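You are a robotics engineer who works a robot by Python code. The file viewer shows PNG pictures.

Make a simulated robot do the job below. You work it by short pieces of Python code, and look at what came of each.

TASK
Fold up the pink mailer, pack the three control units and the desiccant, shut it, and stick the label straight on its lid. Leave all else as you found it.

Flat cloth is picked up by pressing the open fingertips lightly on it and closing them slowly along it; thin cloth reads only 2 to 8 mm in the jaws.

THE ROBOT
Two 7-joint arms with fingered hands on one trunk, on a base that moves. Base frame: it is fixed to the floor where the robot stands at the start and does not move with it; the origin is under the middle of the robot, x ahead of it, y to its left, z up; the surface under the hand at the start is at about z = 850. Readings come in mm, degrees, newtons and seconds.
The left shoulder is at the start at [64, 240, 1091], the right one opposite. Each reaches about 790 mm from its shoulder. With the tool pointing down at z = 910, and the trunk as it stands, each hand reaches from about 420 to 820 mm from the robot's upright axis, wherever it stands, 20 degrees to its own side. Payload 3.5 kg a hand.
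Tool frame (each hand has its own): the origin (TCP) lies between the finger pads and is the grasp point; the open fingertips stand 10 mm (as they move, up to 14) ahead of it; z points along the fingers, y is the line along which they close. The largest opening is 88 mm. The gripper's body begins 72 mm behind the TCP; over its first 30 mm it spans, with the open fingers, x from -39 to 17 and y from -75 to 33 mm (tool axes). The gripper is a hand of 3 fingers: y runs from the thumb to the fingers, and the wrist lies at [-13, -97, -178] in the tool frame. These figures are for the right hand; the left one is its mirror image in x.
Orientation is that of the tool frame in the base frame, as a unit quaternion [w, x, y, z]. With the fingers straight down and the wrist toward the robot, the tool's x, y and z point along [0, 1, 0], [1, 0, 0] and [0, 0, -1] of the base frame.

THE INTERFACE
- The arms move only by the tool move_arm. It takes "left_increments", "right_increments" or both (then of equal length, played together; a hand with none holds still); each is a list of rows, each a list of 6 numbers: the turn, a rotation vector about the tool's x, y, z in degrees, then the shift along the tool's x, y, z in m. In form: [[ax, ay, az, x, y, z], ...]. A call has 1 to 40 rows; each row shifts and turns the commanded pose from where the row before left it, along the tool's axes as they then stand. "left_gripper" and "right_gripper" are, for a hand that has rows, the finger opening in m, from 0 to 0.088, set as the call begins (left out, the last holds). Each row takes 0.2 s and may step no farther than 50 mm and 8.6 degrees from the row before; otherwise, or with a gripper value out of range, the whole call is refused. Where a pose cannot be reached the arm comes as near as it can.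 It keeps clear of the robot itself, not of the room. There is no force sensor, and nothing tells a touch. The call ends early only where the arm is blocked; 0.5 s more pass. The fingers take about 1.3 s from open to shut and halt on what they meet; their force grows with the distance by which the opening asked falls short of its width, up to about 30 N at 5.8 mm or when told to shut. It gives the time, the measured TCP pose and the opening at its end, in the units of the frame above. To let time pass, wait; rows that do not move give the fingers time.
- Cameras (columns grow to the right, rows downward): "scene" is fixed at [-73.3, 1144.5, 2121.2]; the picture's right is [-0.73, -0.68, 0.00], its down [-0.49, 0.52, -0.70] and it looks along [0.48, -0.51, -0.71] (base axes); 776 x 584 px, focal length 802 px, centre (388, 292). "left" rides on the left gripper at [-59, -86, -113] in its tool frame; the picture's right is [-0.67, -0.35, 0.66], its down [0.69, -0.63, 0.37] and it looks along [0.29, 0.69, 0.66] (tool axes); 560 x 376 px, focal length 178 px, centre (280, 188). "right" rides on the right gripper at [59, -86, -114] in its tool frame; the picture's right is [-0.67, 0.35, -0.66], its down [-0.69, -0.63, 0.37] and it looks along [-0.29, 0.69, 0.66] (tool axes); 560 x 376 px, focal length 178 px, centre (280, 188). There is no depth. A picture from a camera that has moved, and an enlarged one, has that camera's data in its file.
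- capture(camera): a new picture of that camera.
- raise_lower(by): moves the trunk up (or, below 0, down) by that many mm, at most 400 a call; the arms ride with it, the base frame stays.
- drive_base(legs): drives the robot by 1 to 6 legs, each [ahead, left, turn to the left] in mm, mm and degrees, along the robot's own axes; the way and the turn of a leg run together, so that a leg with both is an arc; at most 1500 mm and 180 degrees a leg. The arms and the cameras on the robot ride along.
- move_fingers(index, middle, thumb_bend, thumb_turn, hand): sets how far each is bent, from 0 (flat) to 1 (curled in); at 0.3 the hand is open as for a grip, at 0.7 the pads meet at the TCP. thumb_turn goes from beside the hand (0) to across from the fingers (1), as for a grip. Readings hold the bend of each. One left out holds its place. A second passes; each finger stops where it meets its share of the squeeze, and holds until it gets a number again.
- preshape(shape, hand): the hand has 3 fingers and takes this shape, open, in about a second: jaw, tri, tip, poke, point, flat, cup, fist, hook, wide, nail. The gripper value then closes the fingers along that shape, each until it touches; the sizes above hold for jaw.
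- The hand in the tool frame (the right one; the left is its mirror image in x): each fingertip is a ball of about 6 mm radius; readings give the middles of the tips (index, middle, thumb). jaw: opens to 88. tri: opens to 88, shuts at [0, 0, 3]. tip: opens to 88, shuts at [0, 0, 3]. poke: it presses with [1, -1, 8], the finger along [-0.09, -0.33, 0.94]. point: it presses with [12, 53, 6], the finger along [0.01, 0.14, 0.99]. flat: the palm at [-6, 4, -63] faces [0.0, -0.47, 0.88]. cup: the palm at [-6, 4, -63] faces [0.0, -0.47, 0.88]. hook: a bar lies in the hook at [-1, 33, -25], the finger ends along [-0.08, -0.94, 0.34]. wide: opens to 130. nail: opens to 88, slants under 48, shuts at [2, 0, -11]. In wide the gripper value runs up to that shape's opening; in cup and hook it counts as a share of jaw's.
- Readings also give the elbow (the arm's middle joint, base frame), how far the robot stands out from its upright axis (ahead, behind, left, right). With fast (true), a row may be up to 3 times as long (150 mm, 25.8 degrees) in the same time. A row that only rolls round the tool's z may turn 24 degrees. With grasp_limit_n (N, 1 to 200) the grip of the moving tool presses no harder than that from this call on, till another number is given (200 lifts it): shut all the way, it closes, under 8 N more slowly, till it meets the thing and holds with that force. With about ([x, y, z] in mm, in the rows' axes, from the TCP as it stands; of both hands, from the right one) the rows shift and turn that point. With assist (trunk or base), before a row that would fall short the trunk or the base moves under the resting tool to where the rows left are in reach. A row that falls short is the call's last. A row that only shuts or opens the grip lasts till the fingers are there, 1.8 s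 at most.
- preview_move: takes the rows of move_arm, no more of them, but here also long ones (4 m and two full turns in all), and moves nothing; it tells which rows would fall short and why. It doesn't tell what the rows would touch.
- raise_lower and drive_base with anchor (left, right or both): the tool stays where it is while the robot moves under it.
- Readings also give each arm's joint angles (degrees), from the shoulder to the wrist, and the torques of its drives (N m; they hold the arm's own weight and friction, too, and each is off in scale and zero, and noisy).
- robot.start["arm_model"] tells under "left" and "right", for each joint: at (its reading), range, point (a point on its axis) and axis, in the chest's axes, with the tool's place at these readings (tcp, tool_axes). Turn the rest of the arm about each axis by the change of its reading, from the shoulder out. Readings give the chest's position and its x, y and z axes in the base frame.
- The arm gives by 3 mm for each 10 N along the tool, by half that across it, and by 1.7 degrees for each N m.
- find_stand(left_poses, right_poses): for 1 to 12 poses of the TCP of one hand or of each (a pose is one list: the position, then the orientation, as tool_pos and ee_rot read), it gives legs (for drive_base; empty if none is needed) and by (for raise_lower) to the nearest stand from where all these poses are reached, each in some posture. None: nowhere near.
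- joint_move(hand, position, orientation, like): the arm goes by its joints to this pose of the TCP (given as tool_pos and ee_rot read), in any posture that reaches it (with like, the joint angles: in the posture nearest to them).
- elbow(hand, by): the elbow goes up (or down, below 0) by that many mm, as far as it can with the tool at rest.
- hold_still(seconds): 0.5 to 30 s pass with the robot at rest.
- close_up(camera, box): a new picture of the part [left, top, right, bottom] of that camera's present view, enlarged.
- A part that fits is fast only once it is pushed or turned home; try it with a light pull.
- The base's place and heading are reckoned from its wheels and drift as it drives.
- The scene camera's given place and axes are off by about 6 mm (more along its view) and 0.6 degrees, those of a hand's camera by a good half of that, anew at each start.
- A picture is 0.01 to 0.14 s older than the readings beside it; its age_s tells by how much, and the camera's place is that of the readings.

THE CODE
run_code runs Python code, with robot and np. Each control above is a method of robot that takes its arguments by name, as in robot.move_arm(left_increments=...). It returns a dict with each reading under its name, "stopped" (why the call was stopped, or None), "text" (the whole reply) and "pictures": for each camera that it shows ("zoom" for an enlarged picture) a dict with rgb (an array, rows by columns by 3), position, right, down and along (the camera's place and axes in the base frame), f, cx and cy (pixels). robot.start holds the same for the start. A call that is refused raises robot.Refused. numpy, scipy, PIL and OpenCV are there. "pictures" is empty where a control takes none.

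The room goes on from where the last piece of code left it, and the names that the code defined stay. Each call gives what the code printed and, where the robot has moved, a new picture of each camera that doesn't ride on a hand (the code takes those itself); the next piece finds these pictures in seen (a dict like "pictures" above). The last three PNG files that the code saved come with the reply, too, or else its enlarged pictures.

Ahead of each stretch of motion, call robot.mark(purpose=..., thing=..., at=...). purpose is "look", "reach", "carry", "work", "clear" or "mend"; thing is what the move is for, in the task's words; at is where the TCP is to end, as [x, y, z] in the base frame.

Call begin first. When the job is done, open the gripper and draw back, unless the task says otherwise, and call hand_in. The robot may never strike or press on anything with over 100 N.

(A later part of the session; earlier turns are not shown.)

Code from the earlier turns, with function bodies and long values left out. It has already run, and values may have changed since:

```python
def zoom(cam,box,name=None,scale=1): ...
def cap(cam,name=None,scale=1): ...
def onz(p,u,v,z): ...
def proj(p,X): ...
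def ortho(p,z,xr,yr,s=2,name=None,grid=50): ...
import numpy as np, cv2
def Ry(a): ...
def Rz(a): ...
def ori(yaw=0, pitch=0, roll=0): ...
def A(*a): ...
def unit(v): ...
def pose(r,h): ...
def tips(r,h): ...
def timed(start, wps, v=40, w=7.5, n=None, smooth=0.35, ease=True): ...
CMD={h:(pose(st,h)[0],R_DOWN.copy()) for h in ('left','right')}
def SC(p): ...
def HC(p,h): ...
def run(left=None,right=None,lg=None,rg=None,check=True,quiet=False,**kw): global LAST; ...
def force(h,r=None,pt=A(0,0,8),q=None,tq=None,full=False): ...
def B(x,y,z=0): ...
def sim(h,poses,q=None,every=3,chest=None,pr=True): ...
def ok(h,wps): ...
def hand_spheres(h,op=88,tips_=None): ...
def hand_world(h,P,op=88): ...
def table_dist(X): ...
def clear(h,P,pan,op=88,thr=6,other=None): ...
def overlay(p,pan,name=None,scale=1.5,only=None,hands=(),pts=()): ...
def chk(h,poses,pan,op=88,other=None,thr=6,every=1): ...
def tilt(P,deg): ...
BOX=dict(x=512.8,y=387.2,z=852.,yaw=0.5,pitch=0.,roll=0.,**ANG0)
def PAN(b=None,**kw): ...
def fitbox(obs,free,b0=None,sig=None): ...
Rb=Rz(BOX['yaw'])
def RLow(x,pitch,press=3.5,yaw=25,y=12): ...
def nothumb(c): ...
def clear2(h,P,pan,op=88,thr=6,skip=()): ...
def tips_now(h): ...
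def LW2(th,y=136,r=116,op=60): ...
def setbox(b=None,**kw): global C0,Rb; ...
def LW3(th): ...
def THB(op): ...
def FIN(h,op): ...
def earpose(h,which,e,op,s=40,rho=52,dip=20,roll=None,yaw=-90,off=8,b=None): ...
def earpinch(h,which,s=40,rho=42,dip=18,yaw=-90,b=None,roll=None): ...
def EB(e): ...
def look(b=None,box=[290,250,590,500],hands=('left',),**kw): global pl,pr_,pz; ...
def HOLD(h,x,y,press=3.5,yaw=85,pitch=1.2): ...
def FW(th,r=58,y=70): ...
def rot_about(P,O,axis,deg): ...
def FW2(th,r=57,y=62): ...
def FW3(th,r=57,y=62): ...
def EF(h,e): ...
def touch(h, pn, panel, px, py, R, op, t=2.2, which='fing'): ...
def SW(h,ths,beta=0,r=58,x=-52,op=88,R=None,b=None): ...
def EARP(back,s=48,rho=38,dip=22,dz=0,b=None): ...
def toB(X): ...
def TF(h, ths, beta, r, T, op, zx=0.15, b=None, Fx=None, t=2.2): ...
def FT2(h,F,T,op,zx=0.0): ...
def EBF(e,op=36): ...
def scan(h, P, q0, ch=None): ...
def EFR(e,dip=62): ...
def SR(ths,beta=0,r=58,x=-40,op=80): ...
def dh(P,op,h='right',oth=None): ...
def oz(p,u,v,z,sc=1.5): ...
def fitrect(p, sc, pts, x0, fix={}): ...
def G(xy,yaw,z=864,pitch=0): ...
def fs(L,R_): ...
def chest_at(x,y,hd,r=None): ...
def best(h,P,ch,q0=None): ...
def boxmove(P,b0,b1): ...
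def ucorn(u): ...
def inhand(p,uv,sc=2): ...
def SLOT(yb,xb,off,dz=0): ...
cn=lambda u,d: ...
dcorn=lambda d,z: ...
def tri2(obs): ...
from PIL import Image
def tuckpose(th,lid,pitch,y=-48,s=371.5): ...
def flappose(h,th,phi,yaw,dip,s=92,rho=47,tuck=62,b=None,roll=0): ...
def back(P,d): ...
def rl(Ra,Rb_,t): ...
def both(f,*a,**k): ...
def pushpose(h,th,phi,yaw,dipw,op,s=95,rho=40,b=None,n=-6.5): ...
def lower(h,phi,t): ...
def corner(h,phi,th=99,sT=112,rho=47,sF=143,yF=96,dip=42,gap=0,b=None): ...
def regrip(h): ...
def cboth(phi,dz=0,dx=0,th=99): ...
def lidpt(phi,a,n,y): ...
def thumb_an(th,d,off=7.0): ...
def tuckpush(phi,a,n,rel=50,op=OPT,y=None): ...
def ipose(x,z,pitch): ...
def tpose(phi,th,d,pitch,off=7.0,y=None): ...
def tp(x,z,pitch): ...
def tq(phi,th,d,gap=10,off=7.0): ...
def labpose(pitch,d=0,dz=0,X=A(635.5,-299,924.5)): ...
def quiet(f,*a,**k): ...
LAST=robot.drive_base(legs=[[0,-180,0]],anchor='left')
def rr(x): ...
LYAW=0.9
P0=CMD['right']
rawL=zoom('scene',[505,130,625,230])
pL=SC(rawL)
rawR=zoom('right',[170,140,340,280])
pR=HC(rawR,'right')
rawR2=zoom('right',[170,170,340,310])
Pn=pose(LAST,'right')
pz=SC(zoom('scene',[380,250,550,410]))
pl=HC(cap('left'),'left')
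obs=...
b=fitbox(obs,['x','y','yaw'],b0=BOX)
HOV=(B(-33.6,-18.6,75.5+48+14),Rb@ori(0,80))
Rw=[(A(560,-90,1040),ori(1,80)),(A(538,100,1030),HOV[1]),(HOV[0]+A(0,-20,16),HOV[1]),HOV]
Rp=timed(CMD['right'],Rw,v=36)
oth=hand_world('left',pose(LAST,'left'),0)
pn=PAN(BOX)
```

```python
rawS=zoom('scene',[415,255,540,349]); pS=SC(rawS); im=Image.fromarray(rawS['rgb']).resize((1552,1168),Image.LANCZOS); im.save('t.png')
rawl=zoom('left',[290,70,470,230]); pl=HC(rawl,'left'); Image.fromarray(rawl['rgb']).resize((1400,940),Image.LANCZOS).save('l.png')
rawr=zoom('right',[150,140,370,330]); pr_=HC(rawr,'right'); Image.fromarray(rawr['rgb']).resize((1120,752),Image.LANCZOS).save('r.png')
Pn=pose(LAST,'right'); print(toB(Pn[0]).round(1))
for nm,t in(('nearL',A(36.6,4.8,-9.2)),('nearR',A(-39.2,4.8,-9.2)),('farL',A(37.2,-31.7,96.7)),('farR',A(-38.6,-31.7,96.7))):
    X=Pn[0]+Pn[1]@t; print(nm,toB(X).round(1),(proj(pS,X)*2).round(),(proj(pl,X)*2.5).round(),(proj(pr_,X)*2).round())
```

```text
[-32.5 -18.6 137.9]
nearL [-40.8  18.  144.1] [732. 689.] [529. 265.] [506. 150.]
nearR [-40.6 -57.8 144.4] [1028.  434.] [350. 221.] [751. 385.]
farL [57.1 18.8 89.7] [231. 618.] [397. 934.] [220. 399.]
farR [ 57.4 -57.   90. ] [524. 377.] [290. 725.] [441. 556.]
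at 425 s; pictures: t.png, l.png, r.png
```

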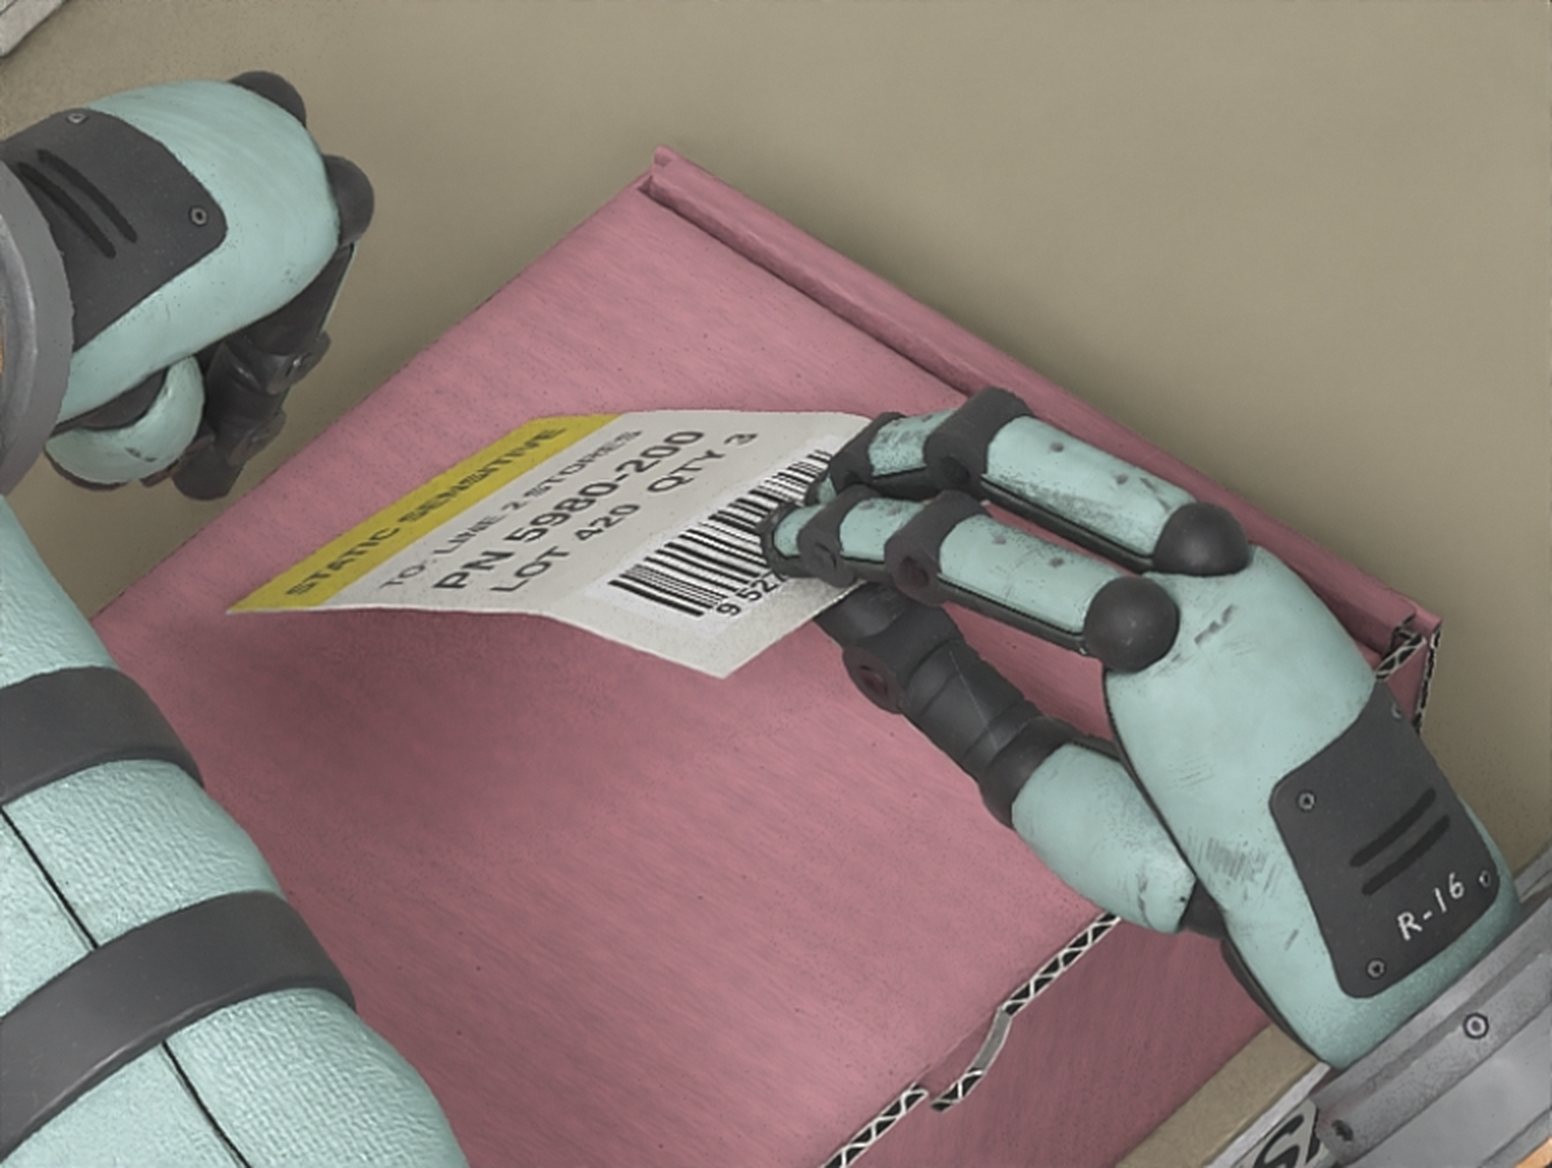

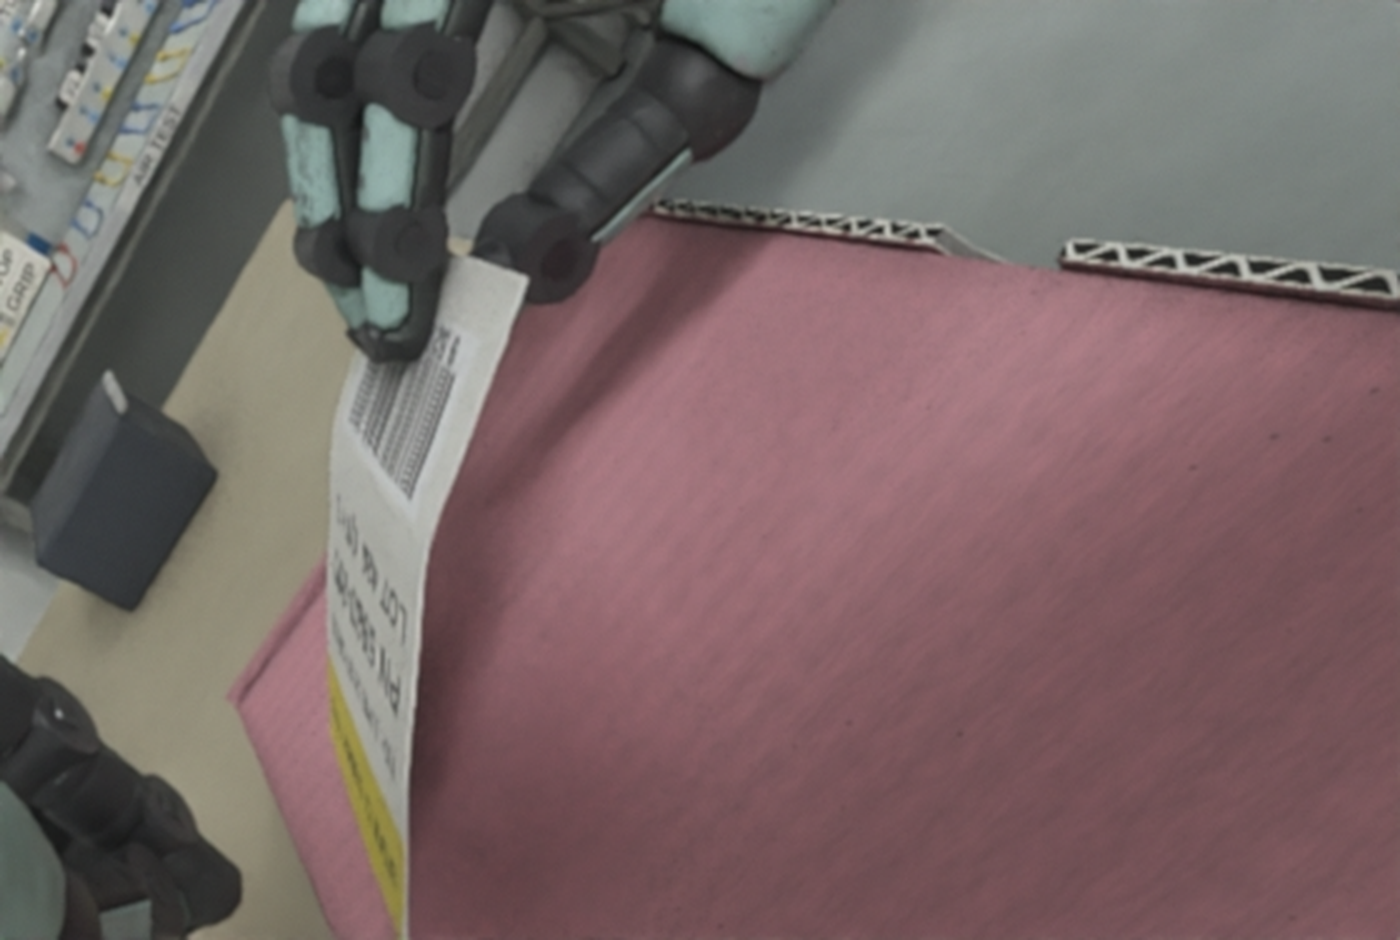

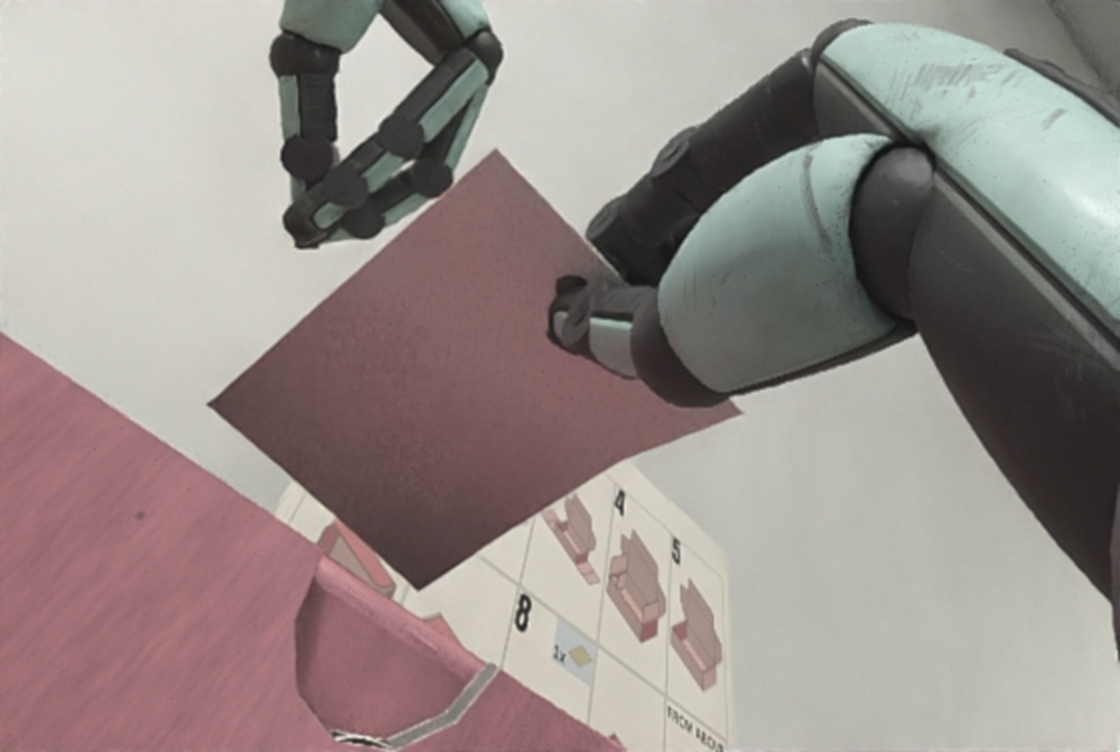

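```python
Cn={}
for nm,o in(('nearL',[(pS,2,724,678),(pr_,2,496,149),(pl,2.5,527,277)]),('farL',[(pS,2,226,612),(pr_,2,208,404)]),('farR',[(pS,2,530,419),(pr_,2,418,589)]),('bendL',[(pS,2,548,617),(pl,2.5,432,548)]),('bendR',[(pS,2,858,417),(pr_,2,620,459)])):
    X,res=tri2(o); Cn[nm]=X; print(nm,toB(X).round(1),res.round(1))
e=toB(Cn['farL'])-toB(Cn['farR']); print('far edge',e.round(1),np.linalg.norm(e))
# near right corner: on the right camera's ray, 76 from the near left
def ray(p,u,v): d=p['along']+(u-p['cx'])/p['f']*p['right']+(v-p['cy'])/p['f']*p['down']; return p['position'],unit(d)
o,d=ray(pr_,743/2,411/2); ts=np.linspace(140,220,801); Xs=o+ts[:,None]*d; i=np.argmin(abs(np.linalg.norm(Xs-Cn['nearL'],axis=1)-76)); Cn['nearR']=Xs[i]; print('nearR',toB(Xs[i]).round(1))
# box edges at lid level in the scene picture
for nm,(u,v),z in(('lid back right',(640,192),76),('lid back, left part',(100,622),76),('front rim',(828,1163),75),('front rim',(1117,920),75),('front rim right',(1422,640),75),('notch L',(922,1090),75),('notch R',(1010,1007),75),('side wall back',(664,146),77),('side wall front',(1438,620),77)):
    print(nm,toB(onz(pS,u/2,v/2,852+z)).round(1))
```

```text
nearL [-39.2  18.8 144.2] [-0.5  1.2  0.8  0.1 -0.6  0.1]
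farL [59.3 19.1 87.7] [-1.1  1.4  1.3  0.2]
farR [ 56.  -56.6  80.4] [-0.9  0.6  0.9  0.1]
bendL [ -3.1  14.9 129.5] [ 0.3  0.8 -0.7  0.2]
bendR [ -7.2 -57.8 124.2] [-1.3  0.5  1.3  0.2]
far edge [ 3.4 75.7  7.4] 76.13146785469054
nearR [-43.1 -56.7 136.9]
lid back right [  79.5 -117.3   76. ]
lid back, left part [80.2 24.1 76. ]
front rim [-79.7  33.1  75. ]
front rim [-82.  -39.4  75. ]
front rim right [ -81.3 -124.1   75. ]
notch L [-81.2  10.9  75. ]
notch R [-80.8 -12.7  75. ]
side wall back [  83.1 -128.3   77. ]
side wall front [ -81.4 -127.9   77. ]
at 425 s; pictures: none, as the robot has not moved
```

```python
w=unit(Rb@A(3.6,75.6,7.35)); yT=Rz(BOX['yaw']-0.3)@A(0,1,0)
ax=np.cross(w,yT); an=np.degrees(np.arcsin(np.linalg.norm(ax))); FM=(Cn['farL']+Cn['farR'])/2; print(an,toB(FM).round(1))
P1=rot_about(CMD['right'],FM,unit(ax),an); P1=(P1[0]+Rb@A(-1.0,-1.4,-2),P1[1])
Rp=timed(CMD['right'],[P1],n=3)
run(right=Rp)
rawS=zoom('scene',[415,255,540,349]); pS=SC(rawS); im=Image.fromarray(rawS['rgb']).resize((1552,1168),Image.LANCZOS); im.save('t.png')
rawr=zoom('right',[150,140,370,330]); pr_=HC(rawr,'right'); Image.fromarray(rawr['rgb']).resize((1120,752),Image.LANCZOS).save('r.png')
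print(toB(pose(LAST,'right')[0]).round(1))
```

```text
6.052663826101357 [ 57.7 -18.8  84.1]
t 425.6 rows 3
left pos [625.4 267.5 993.3] err [-0.8  1.  -0.8] rot [-0. -0. -0.] open 0.0 q [ 50.  44. -19.  69. 133. -96. -51.] elb [ 326.  457. 1073.]
right pos [536.5 214.4 987.7] err [-0.4  0.6  0.2] rot [-0.4  0.2  0.1] open 0.7 q [  57.   -6.  -85.   69.  -32. -109.  133.] elb [ 318.  -90. 1008.]
[-35.  -18.1 135.7]
at 426 s; pictures: scene, t.png, r.png
```

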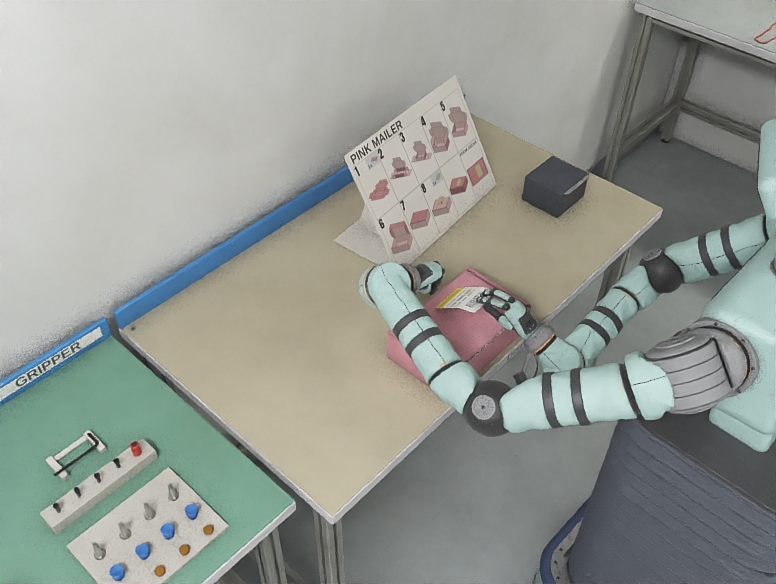

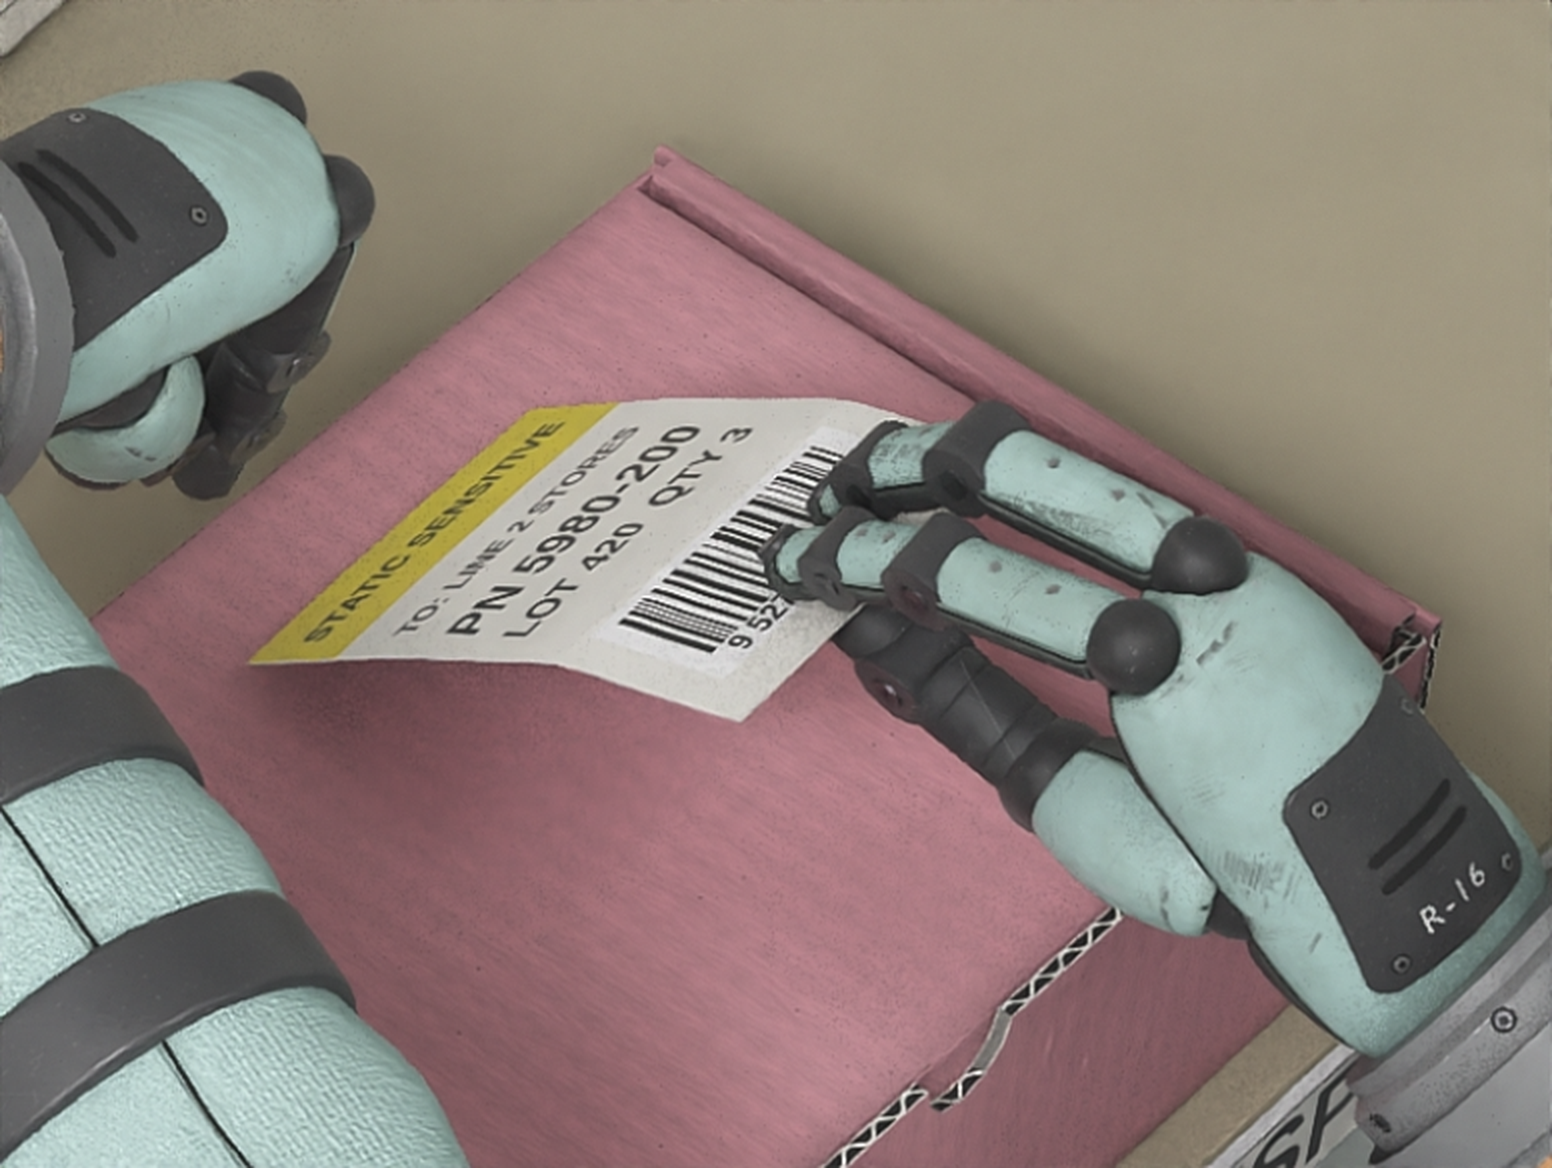

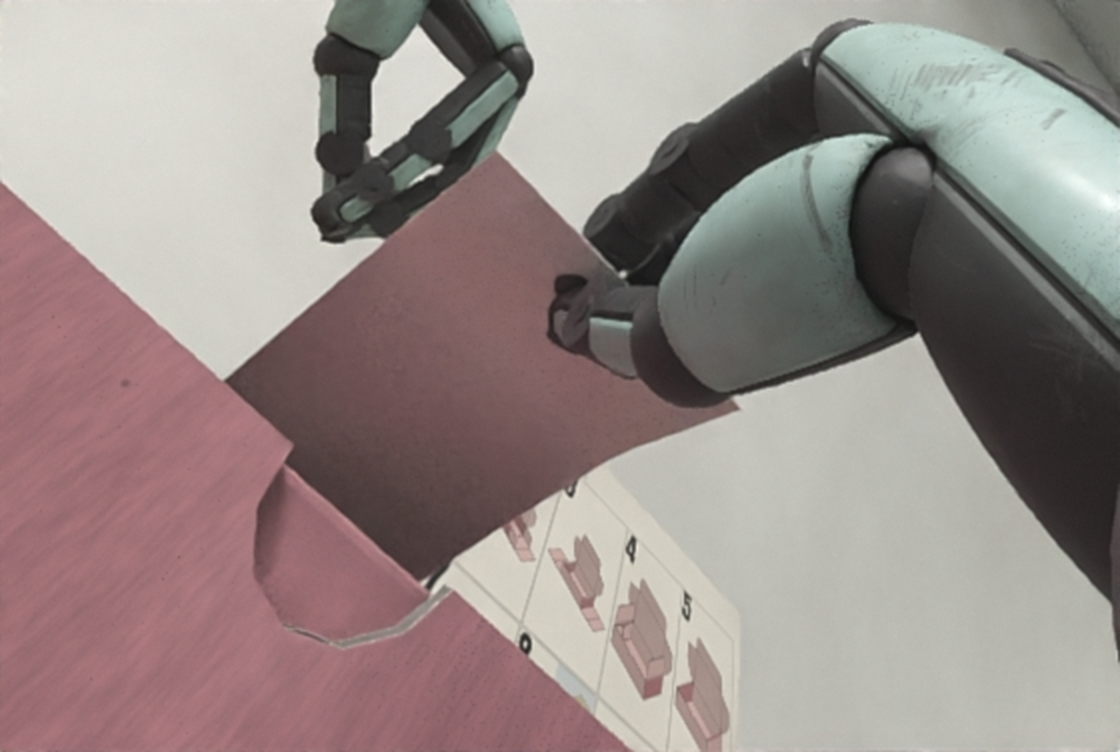

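```python
rawl=zoom('left',[290,90,470,260]); pl=HC(rawl,'left'); Image.fromarray(rawl['rgb']).resize((1400,940),Image.LANCZOS).save('l.png')
for z in (78,81,84):
    a_=toB(onz(pS,247/2,664/2,852+z)); b_=toB(onz(pS,527/2,410/2,852+z)); print(z,a_.round(1),b_.round(1),np.linalg.norm(a_-b_).round(1),(proj(pl,B(*a_))*2.5).round(),(proj(pl,B(*b_))*2.5).round())
X,res=tri2([(pS,2,741,722),(pr_,2,497,151)]); print('nearL',toB(X).round(1),res.round(1))
```

```text
78 [55.2 16.1 78. ] [ 59.  -61.2  78. ] 77.4 [462. 773.] [343. 586.]
81 [53.5 18.4 81. ] [ 57.2 -58.7  81. ] 77.2 [461. 770.] [340. 581.]
84 [51.8 20.6 84. ] [ 55.5 -56.3  84. ] 77.0 [459. 766.] [337. 577.]
nearL [-42.8  18.5 137.7] [-0.6  0.5  0.7  0.2]
at 426 s; pictures: l.png
```

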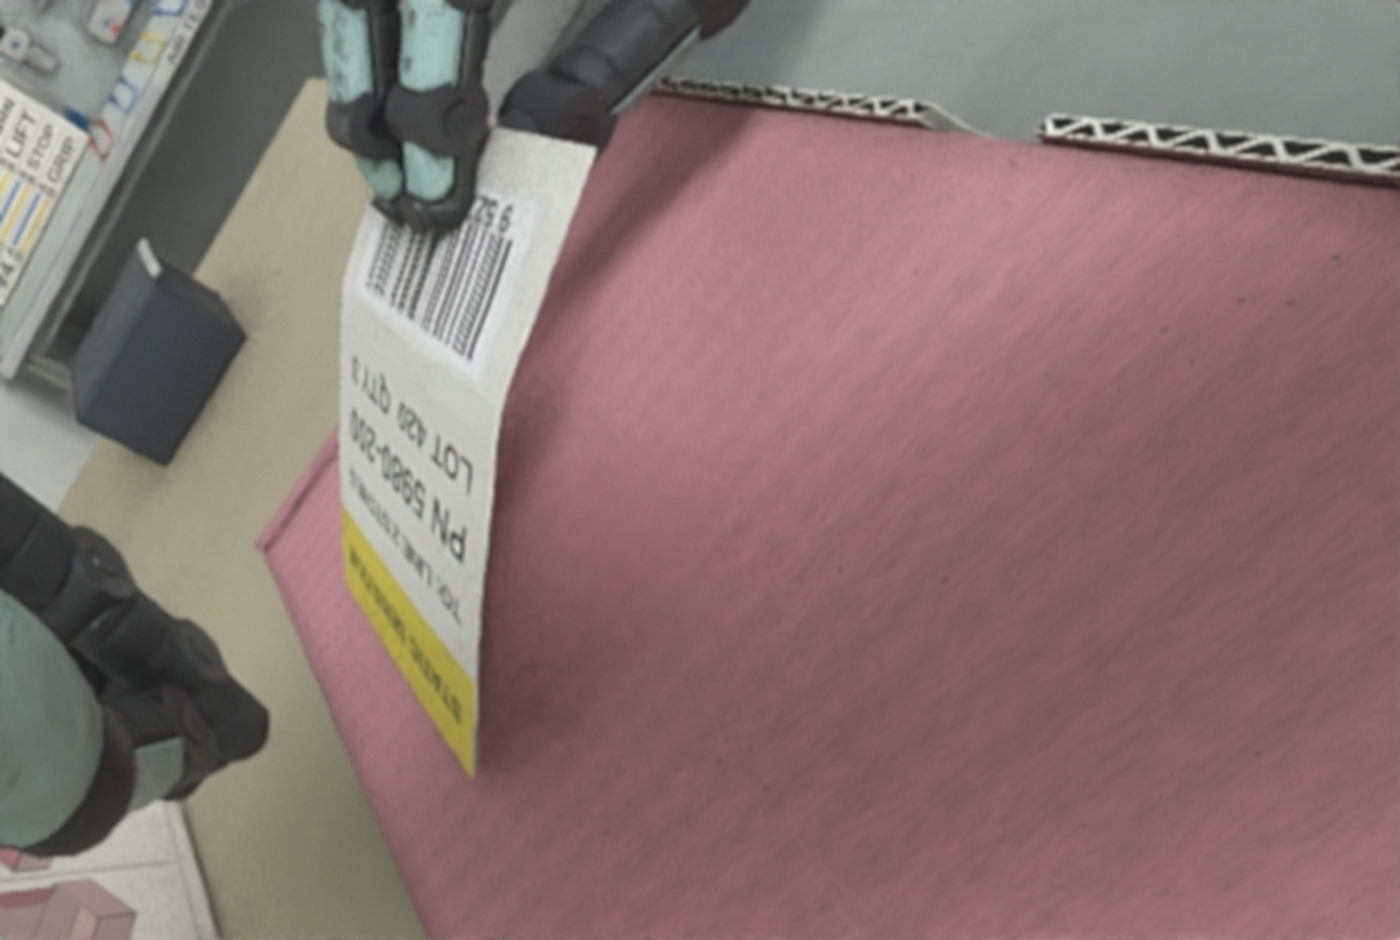

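```python
Rn=CMD['right'][1]; ayB=Rb@A(0,1,0)
def rotm(axis,deg): return rot_about((A(0,0,0),np.eye(3)),A(0,0,0),unit(axis),deg)[1]
def lay(x,z,dp,un): return (B(x,-18.6,z),rotm(ayB,dp)@rotm(ax,-un)@Rn)
Rp=[lay(-34.2,132.5,0,1),lay(-34,129.5,0,1.8),lay(-36.8,124,1.5,1.8),lay(-39.5,118,3,1.8),lay(-41.8,112,5,1.8),lay(-43.6,106,7,1.8),lay(-44.8,101,8.7,1.8),lay(-45.5,97,10,1.8)]
print((Rb.T@Rp[-1][1]).round(2).T,clear2('right',Rp[-1],PAN(BOX),0,10))
print(LAST['left_fingertips'])
ftL=np.array(LAST['left_fingertips']); Ls=CMD['left'][1]
print([(Rb.T@Ls@f).round(1) for f in ftL])
def lth(x,y,z,R=None):
    R=Ls if R is None else R; return (B(x,y,z)-R@ftL[2],R)
Lp=timed(CMD['left'],[lth(50,0,122),lth(43,-19,98)],n=8)
print([dh(a_,0,'right',hand_world('left',b_,0)) for a_,b_ in zip(Rp,Lp)],ok('left',Lp+[lth(43,-19,80),lth(-50,-45,80),lth(50,-45,80)]))
robot.mark(purpose='carry',thing='label',at=[float(v) for v in Rp[-1][0]])
run(left=Lp,right=Rp)
print(force('right'),toB(pose(LAST,'right')[0]).round(1),[toB(t).round(1) for t in tips(LAST,'left')])
rawS=zoom('scene',[415,255,540,349]); pS=SC(rawS); im=Image.fromarray(rawS['rgb']).resize((1552,1168),Image.LANCZOS); im.save('t.png')
rawl=zoom('left',[250,70,450,260]); pl=HC(rawl,'left'); Image.fromarray(rawl['rgb']).resize((1400,940),Image.LANCZOS).save('l.png')
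```

```text
[[-0.   1.  -0.1]
 [ 0.3  0.1  0.9]
 [ 0.9  0.  -0.3]] ['front:thb1 -2', 'lid:thb1 1', 'tuck:thb1 1']
[[-5.1, -1.2, 1.6], [9.0, 1.3, 3.1], [1.5, 1.2, 0.2]]
[array([-4.6,  0.5, -2.9]), array([ 9.3, -2.2, -0.5]), array([ 1.4, -1.2,  0.5])]
[68, 63, 62, 62, 61, 60, 57, 56] every row is in reach
t 428.2 rows 8
left pos [614.1 215.8 949.3] err [ 1.1 -0.1 -0.2] rot [ 0.   0.1 -0. ] open 0.0 q [ 46.  39. -20.  74. 124. -88. -52.] elb [ 314.  438. 1041.]
right pos [525.7 214.3 950.5] err [-0.3  0.6  1.5] rot [-0.3 -0.1  0.1] open 0.0 q [  54.   -7.  -84.   70.  -26. -108.  132.] elb [304. -90. 999.]
[-0.8  0.6 -0.7] [-45.8 -18.   98.5] [array([ 38.1, -17.3,  94.4]), array([ 52. , -20.1,  96.8]), array([ 44.1, -19.1,  97.8])]
at 428 s; pictures: scene, t.png, l.png
```

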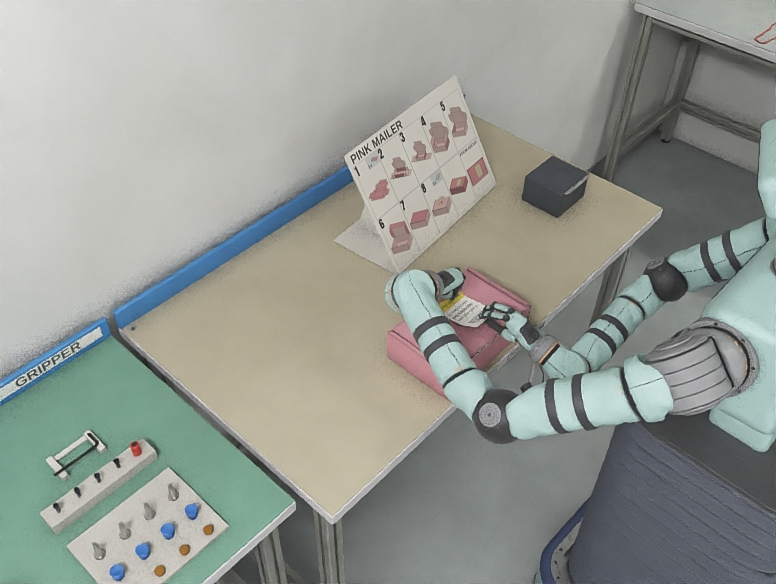

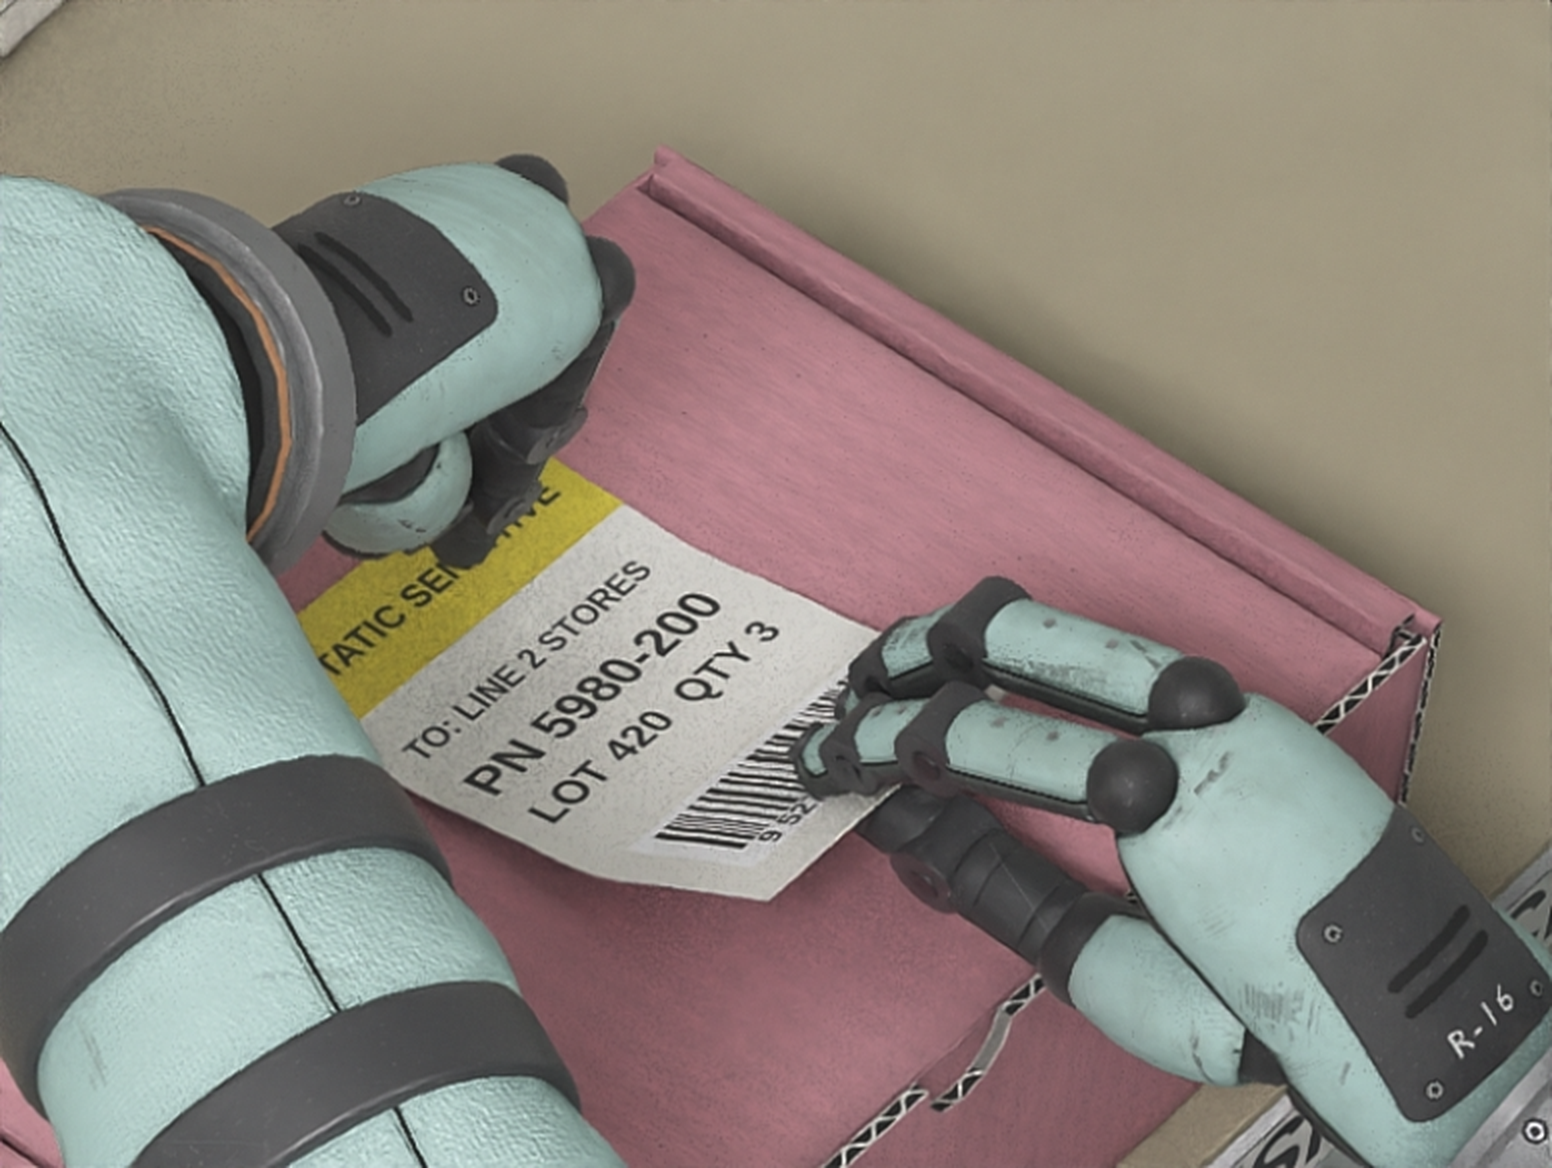

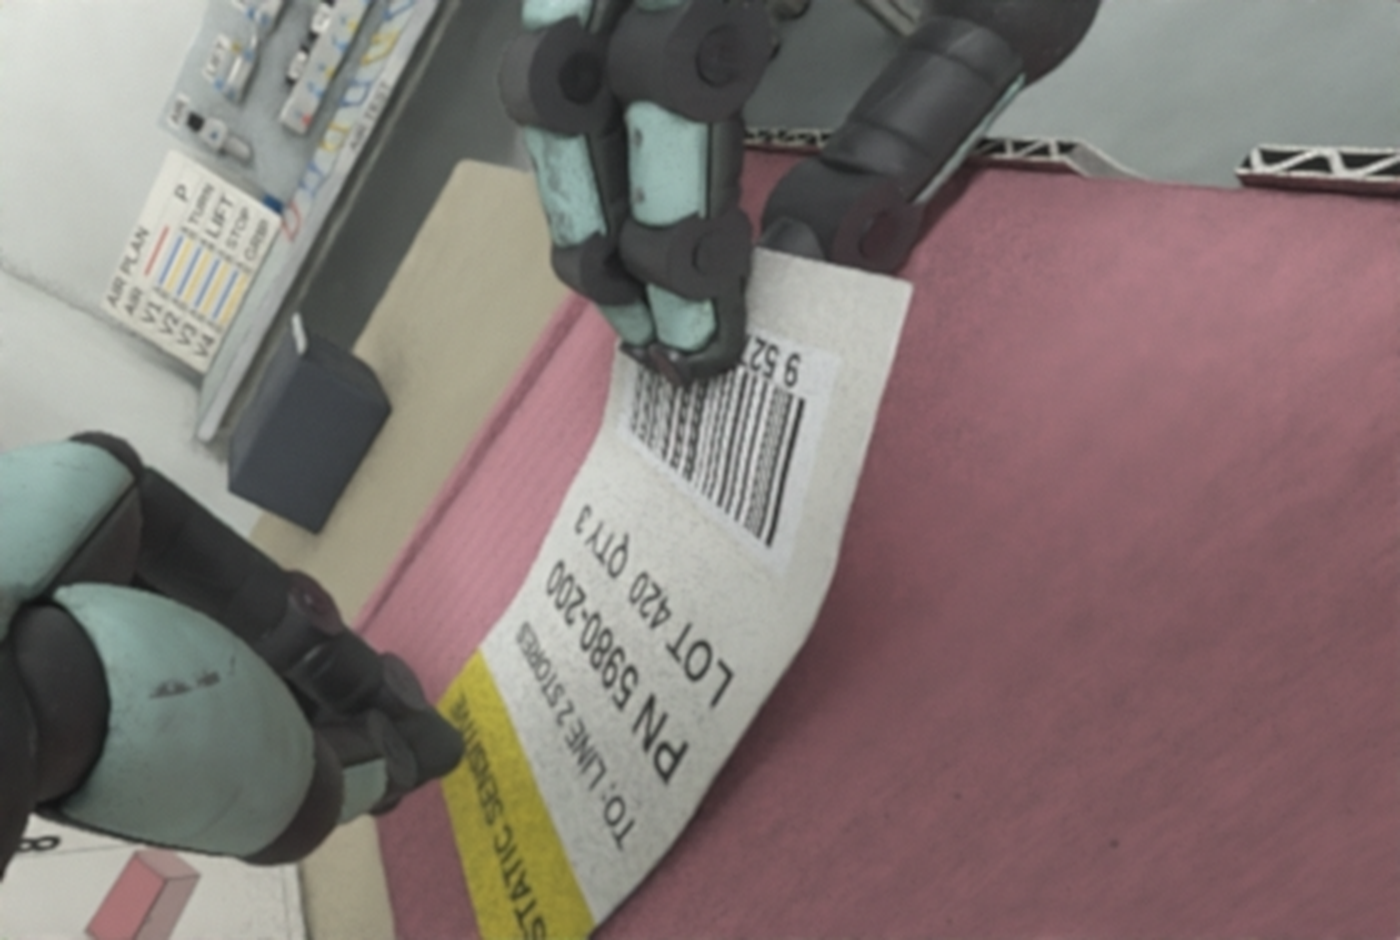

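```python
pts={'yw L':(361,717),'yw R':(623,502),'R edge far':(553,458),'R edge':(690,545),'far edge':(298,612),'far edge2':(400,552)}
Q={k:toB(onz(pS,u/2,v/2,852+76.2)) for k,(u,v) in pts.items()}
for k,v in Q.items(): print(k,v.round(1))
e=Q['yw L']-Q['yw R']; print('band heading',np.degrees(np.arctan2(-e[0],e[1])).round(2),np.linalg.norm(e).round(1))
print('nearL',toB(tri2([(pS,2,770,901),(pl,2.5,912,284)])[0]).round(1))
O=ortho.__code__.co_varnames[:ortho.__code__.co_argcount]; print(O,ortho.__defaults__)
```

```text
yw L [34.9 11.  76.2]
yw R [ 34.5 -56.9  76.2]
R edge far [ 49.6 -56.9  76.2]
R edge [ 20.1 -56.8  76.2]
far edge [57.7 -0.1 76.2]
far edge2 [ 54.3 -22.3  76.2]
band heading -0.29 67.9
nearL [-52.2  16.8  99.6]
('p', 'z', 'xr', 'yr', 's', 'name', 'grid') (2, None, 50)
at 428 s; pictures: none, as the robot has not moved
```

```python
def lix(x,y,z,R=None):
    R=Ls if R is None else R; return (B(x,y,z)-R@ftL[0],R)
f0=force('left')
Lp=[lix(40,-19,88),lix(41,-19,82.5),lix(41,-19,79.5)]
robot.mark(purpose='work',thing='label',at=[float(v) for v in Lp[-1][0]])
run(left=Lp)
print(f0,force('left'),LAST['left_fingertips'],[toB(t).round(1) for t in tips(LAST,'left')])
rawS=zoom('scene',[415,255,540,349]); pS=SC(rawS); im=Image.fromarray(rawS['rgb']).resize((1164,876),Image.LANCZOS); im.save('t.png')
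rawl=zoom('left',[250,70,450,260]); pl=HC(rawl,'left'); Image.fromarray(rawl['rgb']).resize((1120,752),Image.LANCZOS).save('l.png')
```

```text
t 429.1 rows 3
left pos [616.8 214.5 938.7] err [-0.3  0.3  4.3] rot [-0.1 -0.1  0. ] open 0.0 q [ 46.  37. -21.  71. 124. -88. -54.] elb [ 317.  434. 1037.]
right pos [525.4 214.  950.6] err [-0.6  0.3  1.6] rot [-0.3 -0.1  0.1] open 0.0 q [  54.   -7.  -84.   69.  -26. -108.  132.] elb [304. -90. 999.]
[ 0.3 -0.2 -0.3] [-0.3  0.7  6.9] [[-5.1, -1.2, 1.6], [9.0, 1.3, 3.1], [1.5, 1.2, 0.2]] [array([ 40.7, -18.7,  83.7]), array([ 54.7, -21.4,  86.2]), array([ 46.8, -20.4,  87.2])]
at 429 s; pictures: scene, t.png, l.png
```

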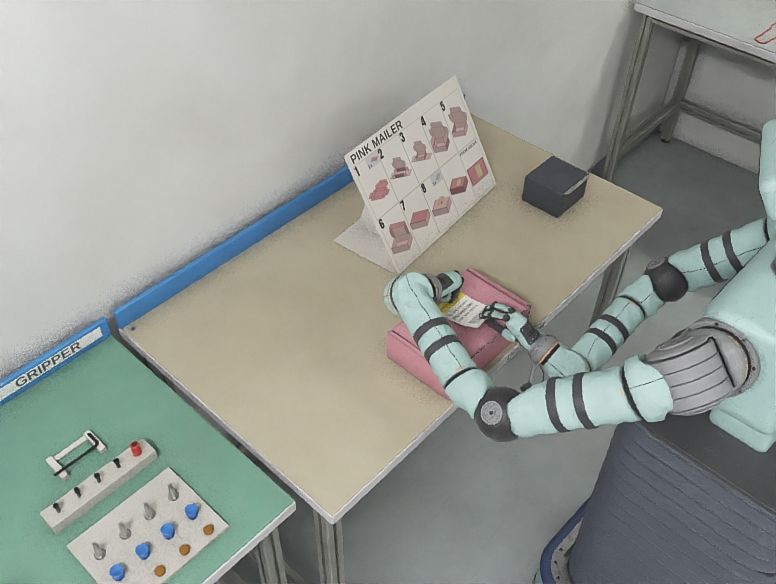

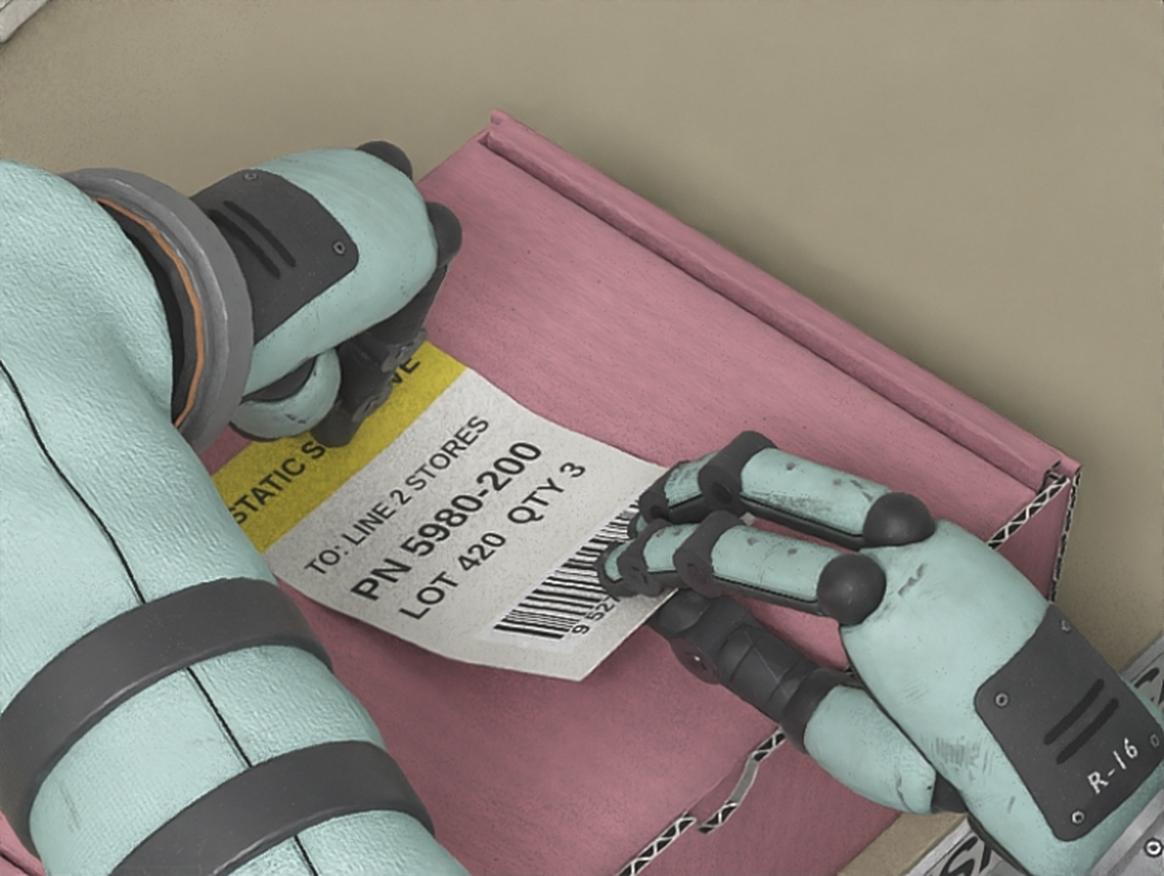

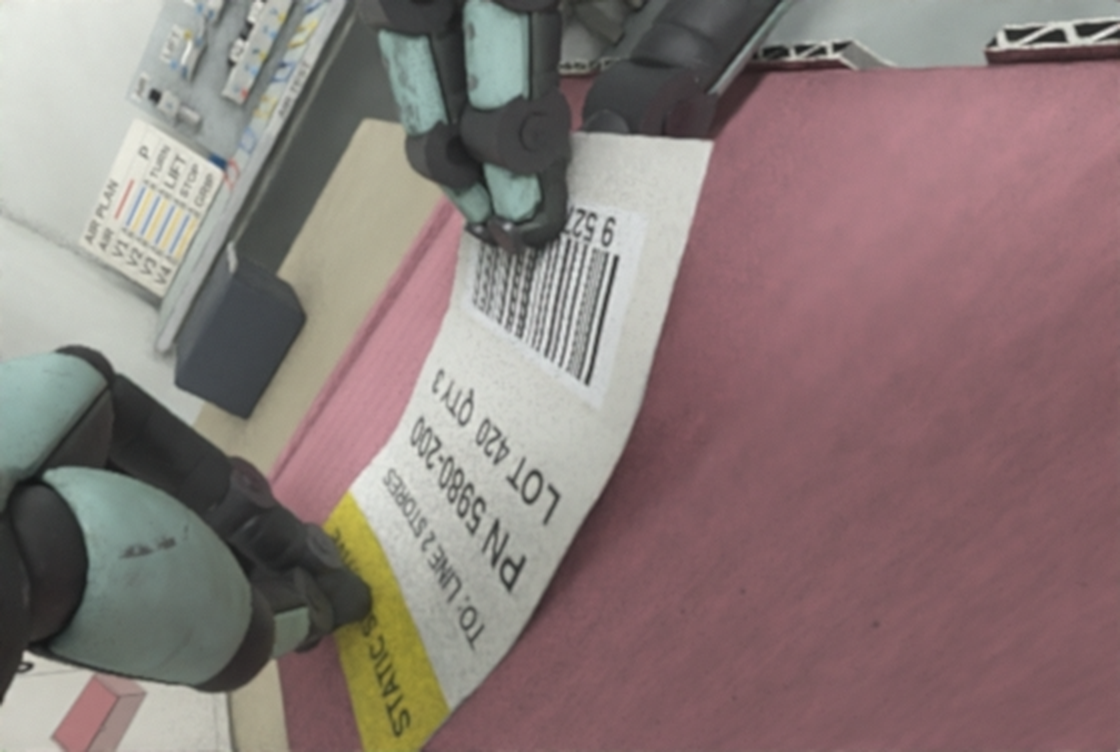

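```python
Rr=CMD['right'][1]
Rp=[(B(-46,-18.6,100),Rr),(B(-49,-18.6,105),Rr),(B(-58,-18.6,107),Rr),(B(-72,-19,108),Rr),(B(-92,-24,112),Rr),(B(-116,-42,120),Rr),(B(-136,-70,128),Rr),(B(-146,-95,132),Rr)]
print(ok('right',Rp),[clear2('right',P,PAN(BOX),op,6) for P,op in zip(Rp,(8,20,22,22,22,22,22,22))])
robot.mark(purpose='clear',thing='label',at=[float(v) for v in Rp[-1][0]])
run(right=Rp,rg=22)
print(force('left'),[toB(t).round(1) for t in tips(LAST,'left')])
rawS=zoom('scene',[415,255,540,349]); pS=SC(rawS); im=Image.fromarray(rawS['rgb']).resize((1164,876),Image.LANCZOS); im.save('t.png')
rawl=zoom('left',[250,70,450,260]); pl=HC(rawl,'left'); Image.fromarray(rawl['rgb']).resize((1120,752),Image.LANCZOS).save('l.png')
```

```text
every row is in reach [['front:thb1 0', 'lid:thb1 2', 'tuck:thb1 3'], ['front:thb1 3', 'lid:thb1 4', 'tuck:thb1 6'], ['front:thb1 4'], [], [], [], [], []]
t 431.2 rows 8
left pos [616.8 214.5 938.4] err [-0.3  0.3  4. ] rot [-0.1 -0.1  0. ] open 0.0 q [ 46.  37. -20.  71. 124. -88. -54.] elb [ 320.  433. 1040.]
right pos [426.6 136.5 985.6] err [-0.1  0.8  1.6] rot [-0.3  0.1  0.2] open 21.7 q [  44.    7.  -88.  105.  -28. -123.  121.] elb [ 286. -174.  962.]
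[-0.9  0.2  6.5] [array([ 40.7, -18.7,  83.4]), array([ 54.7, -21.4,  85.9]), array([ 46.8, -20.4,  86.9])]
at 431 s; pictures: scene, t.png, l.png
```

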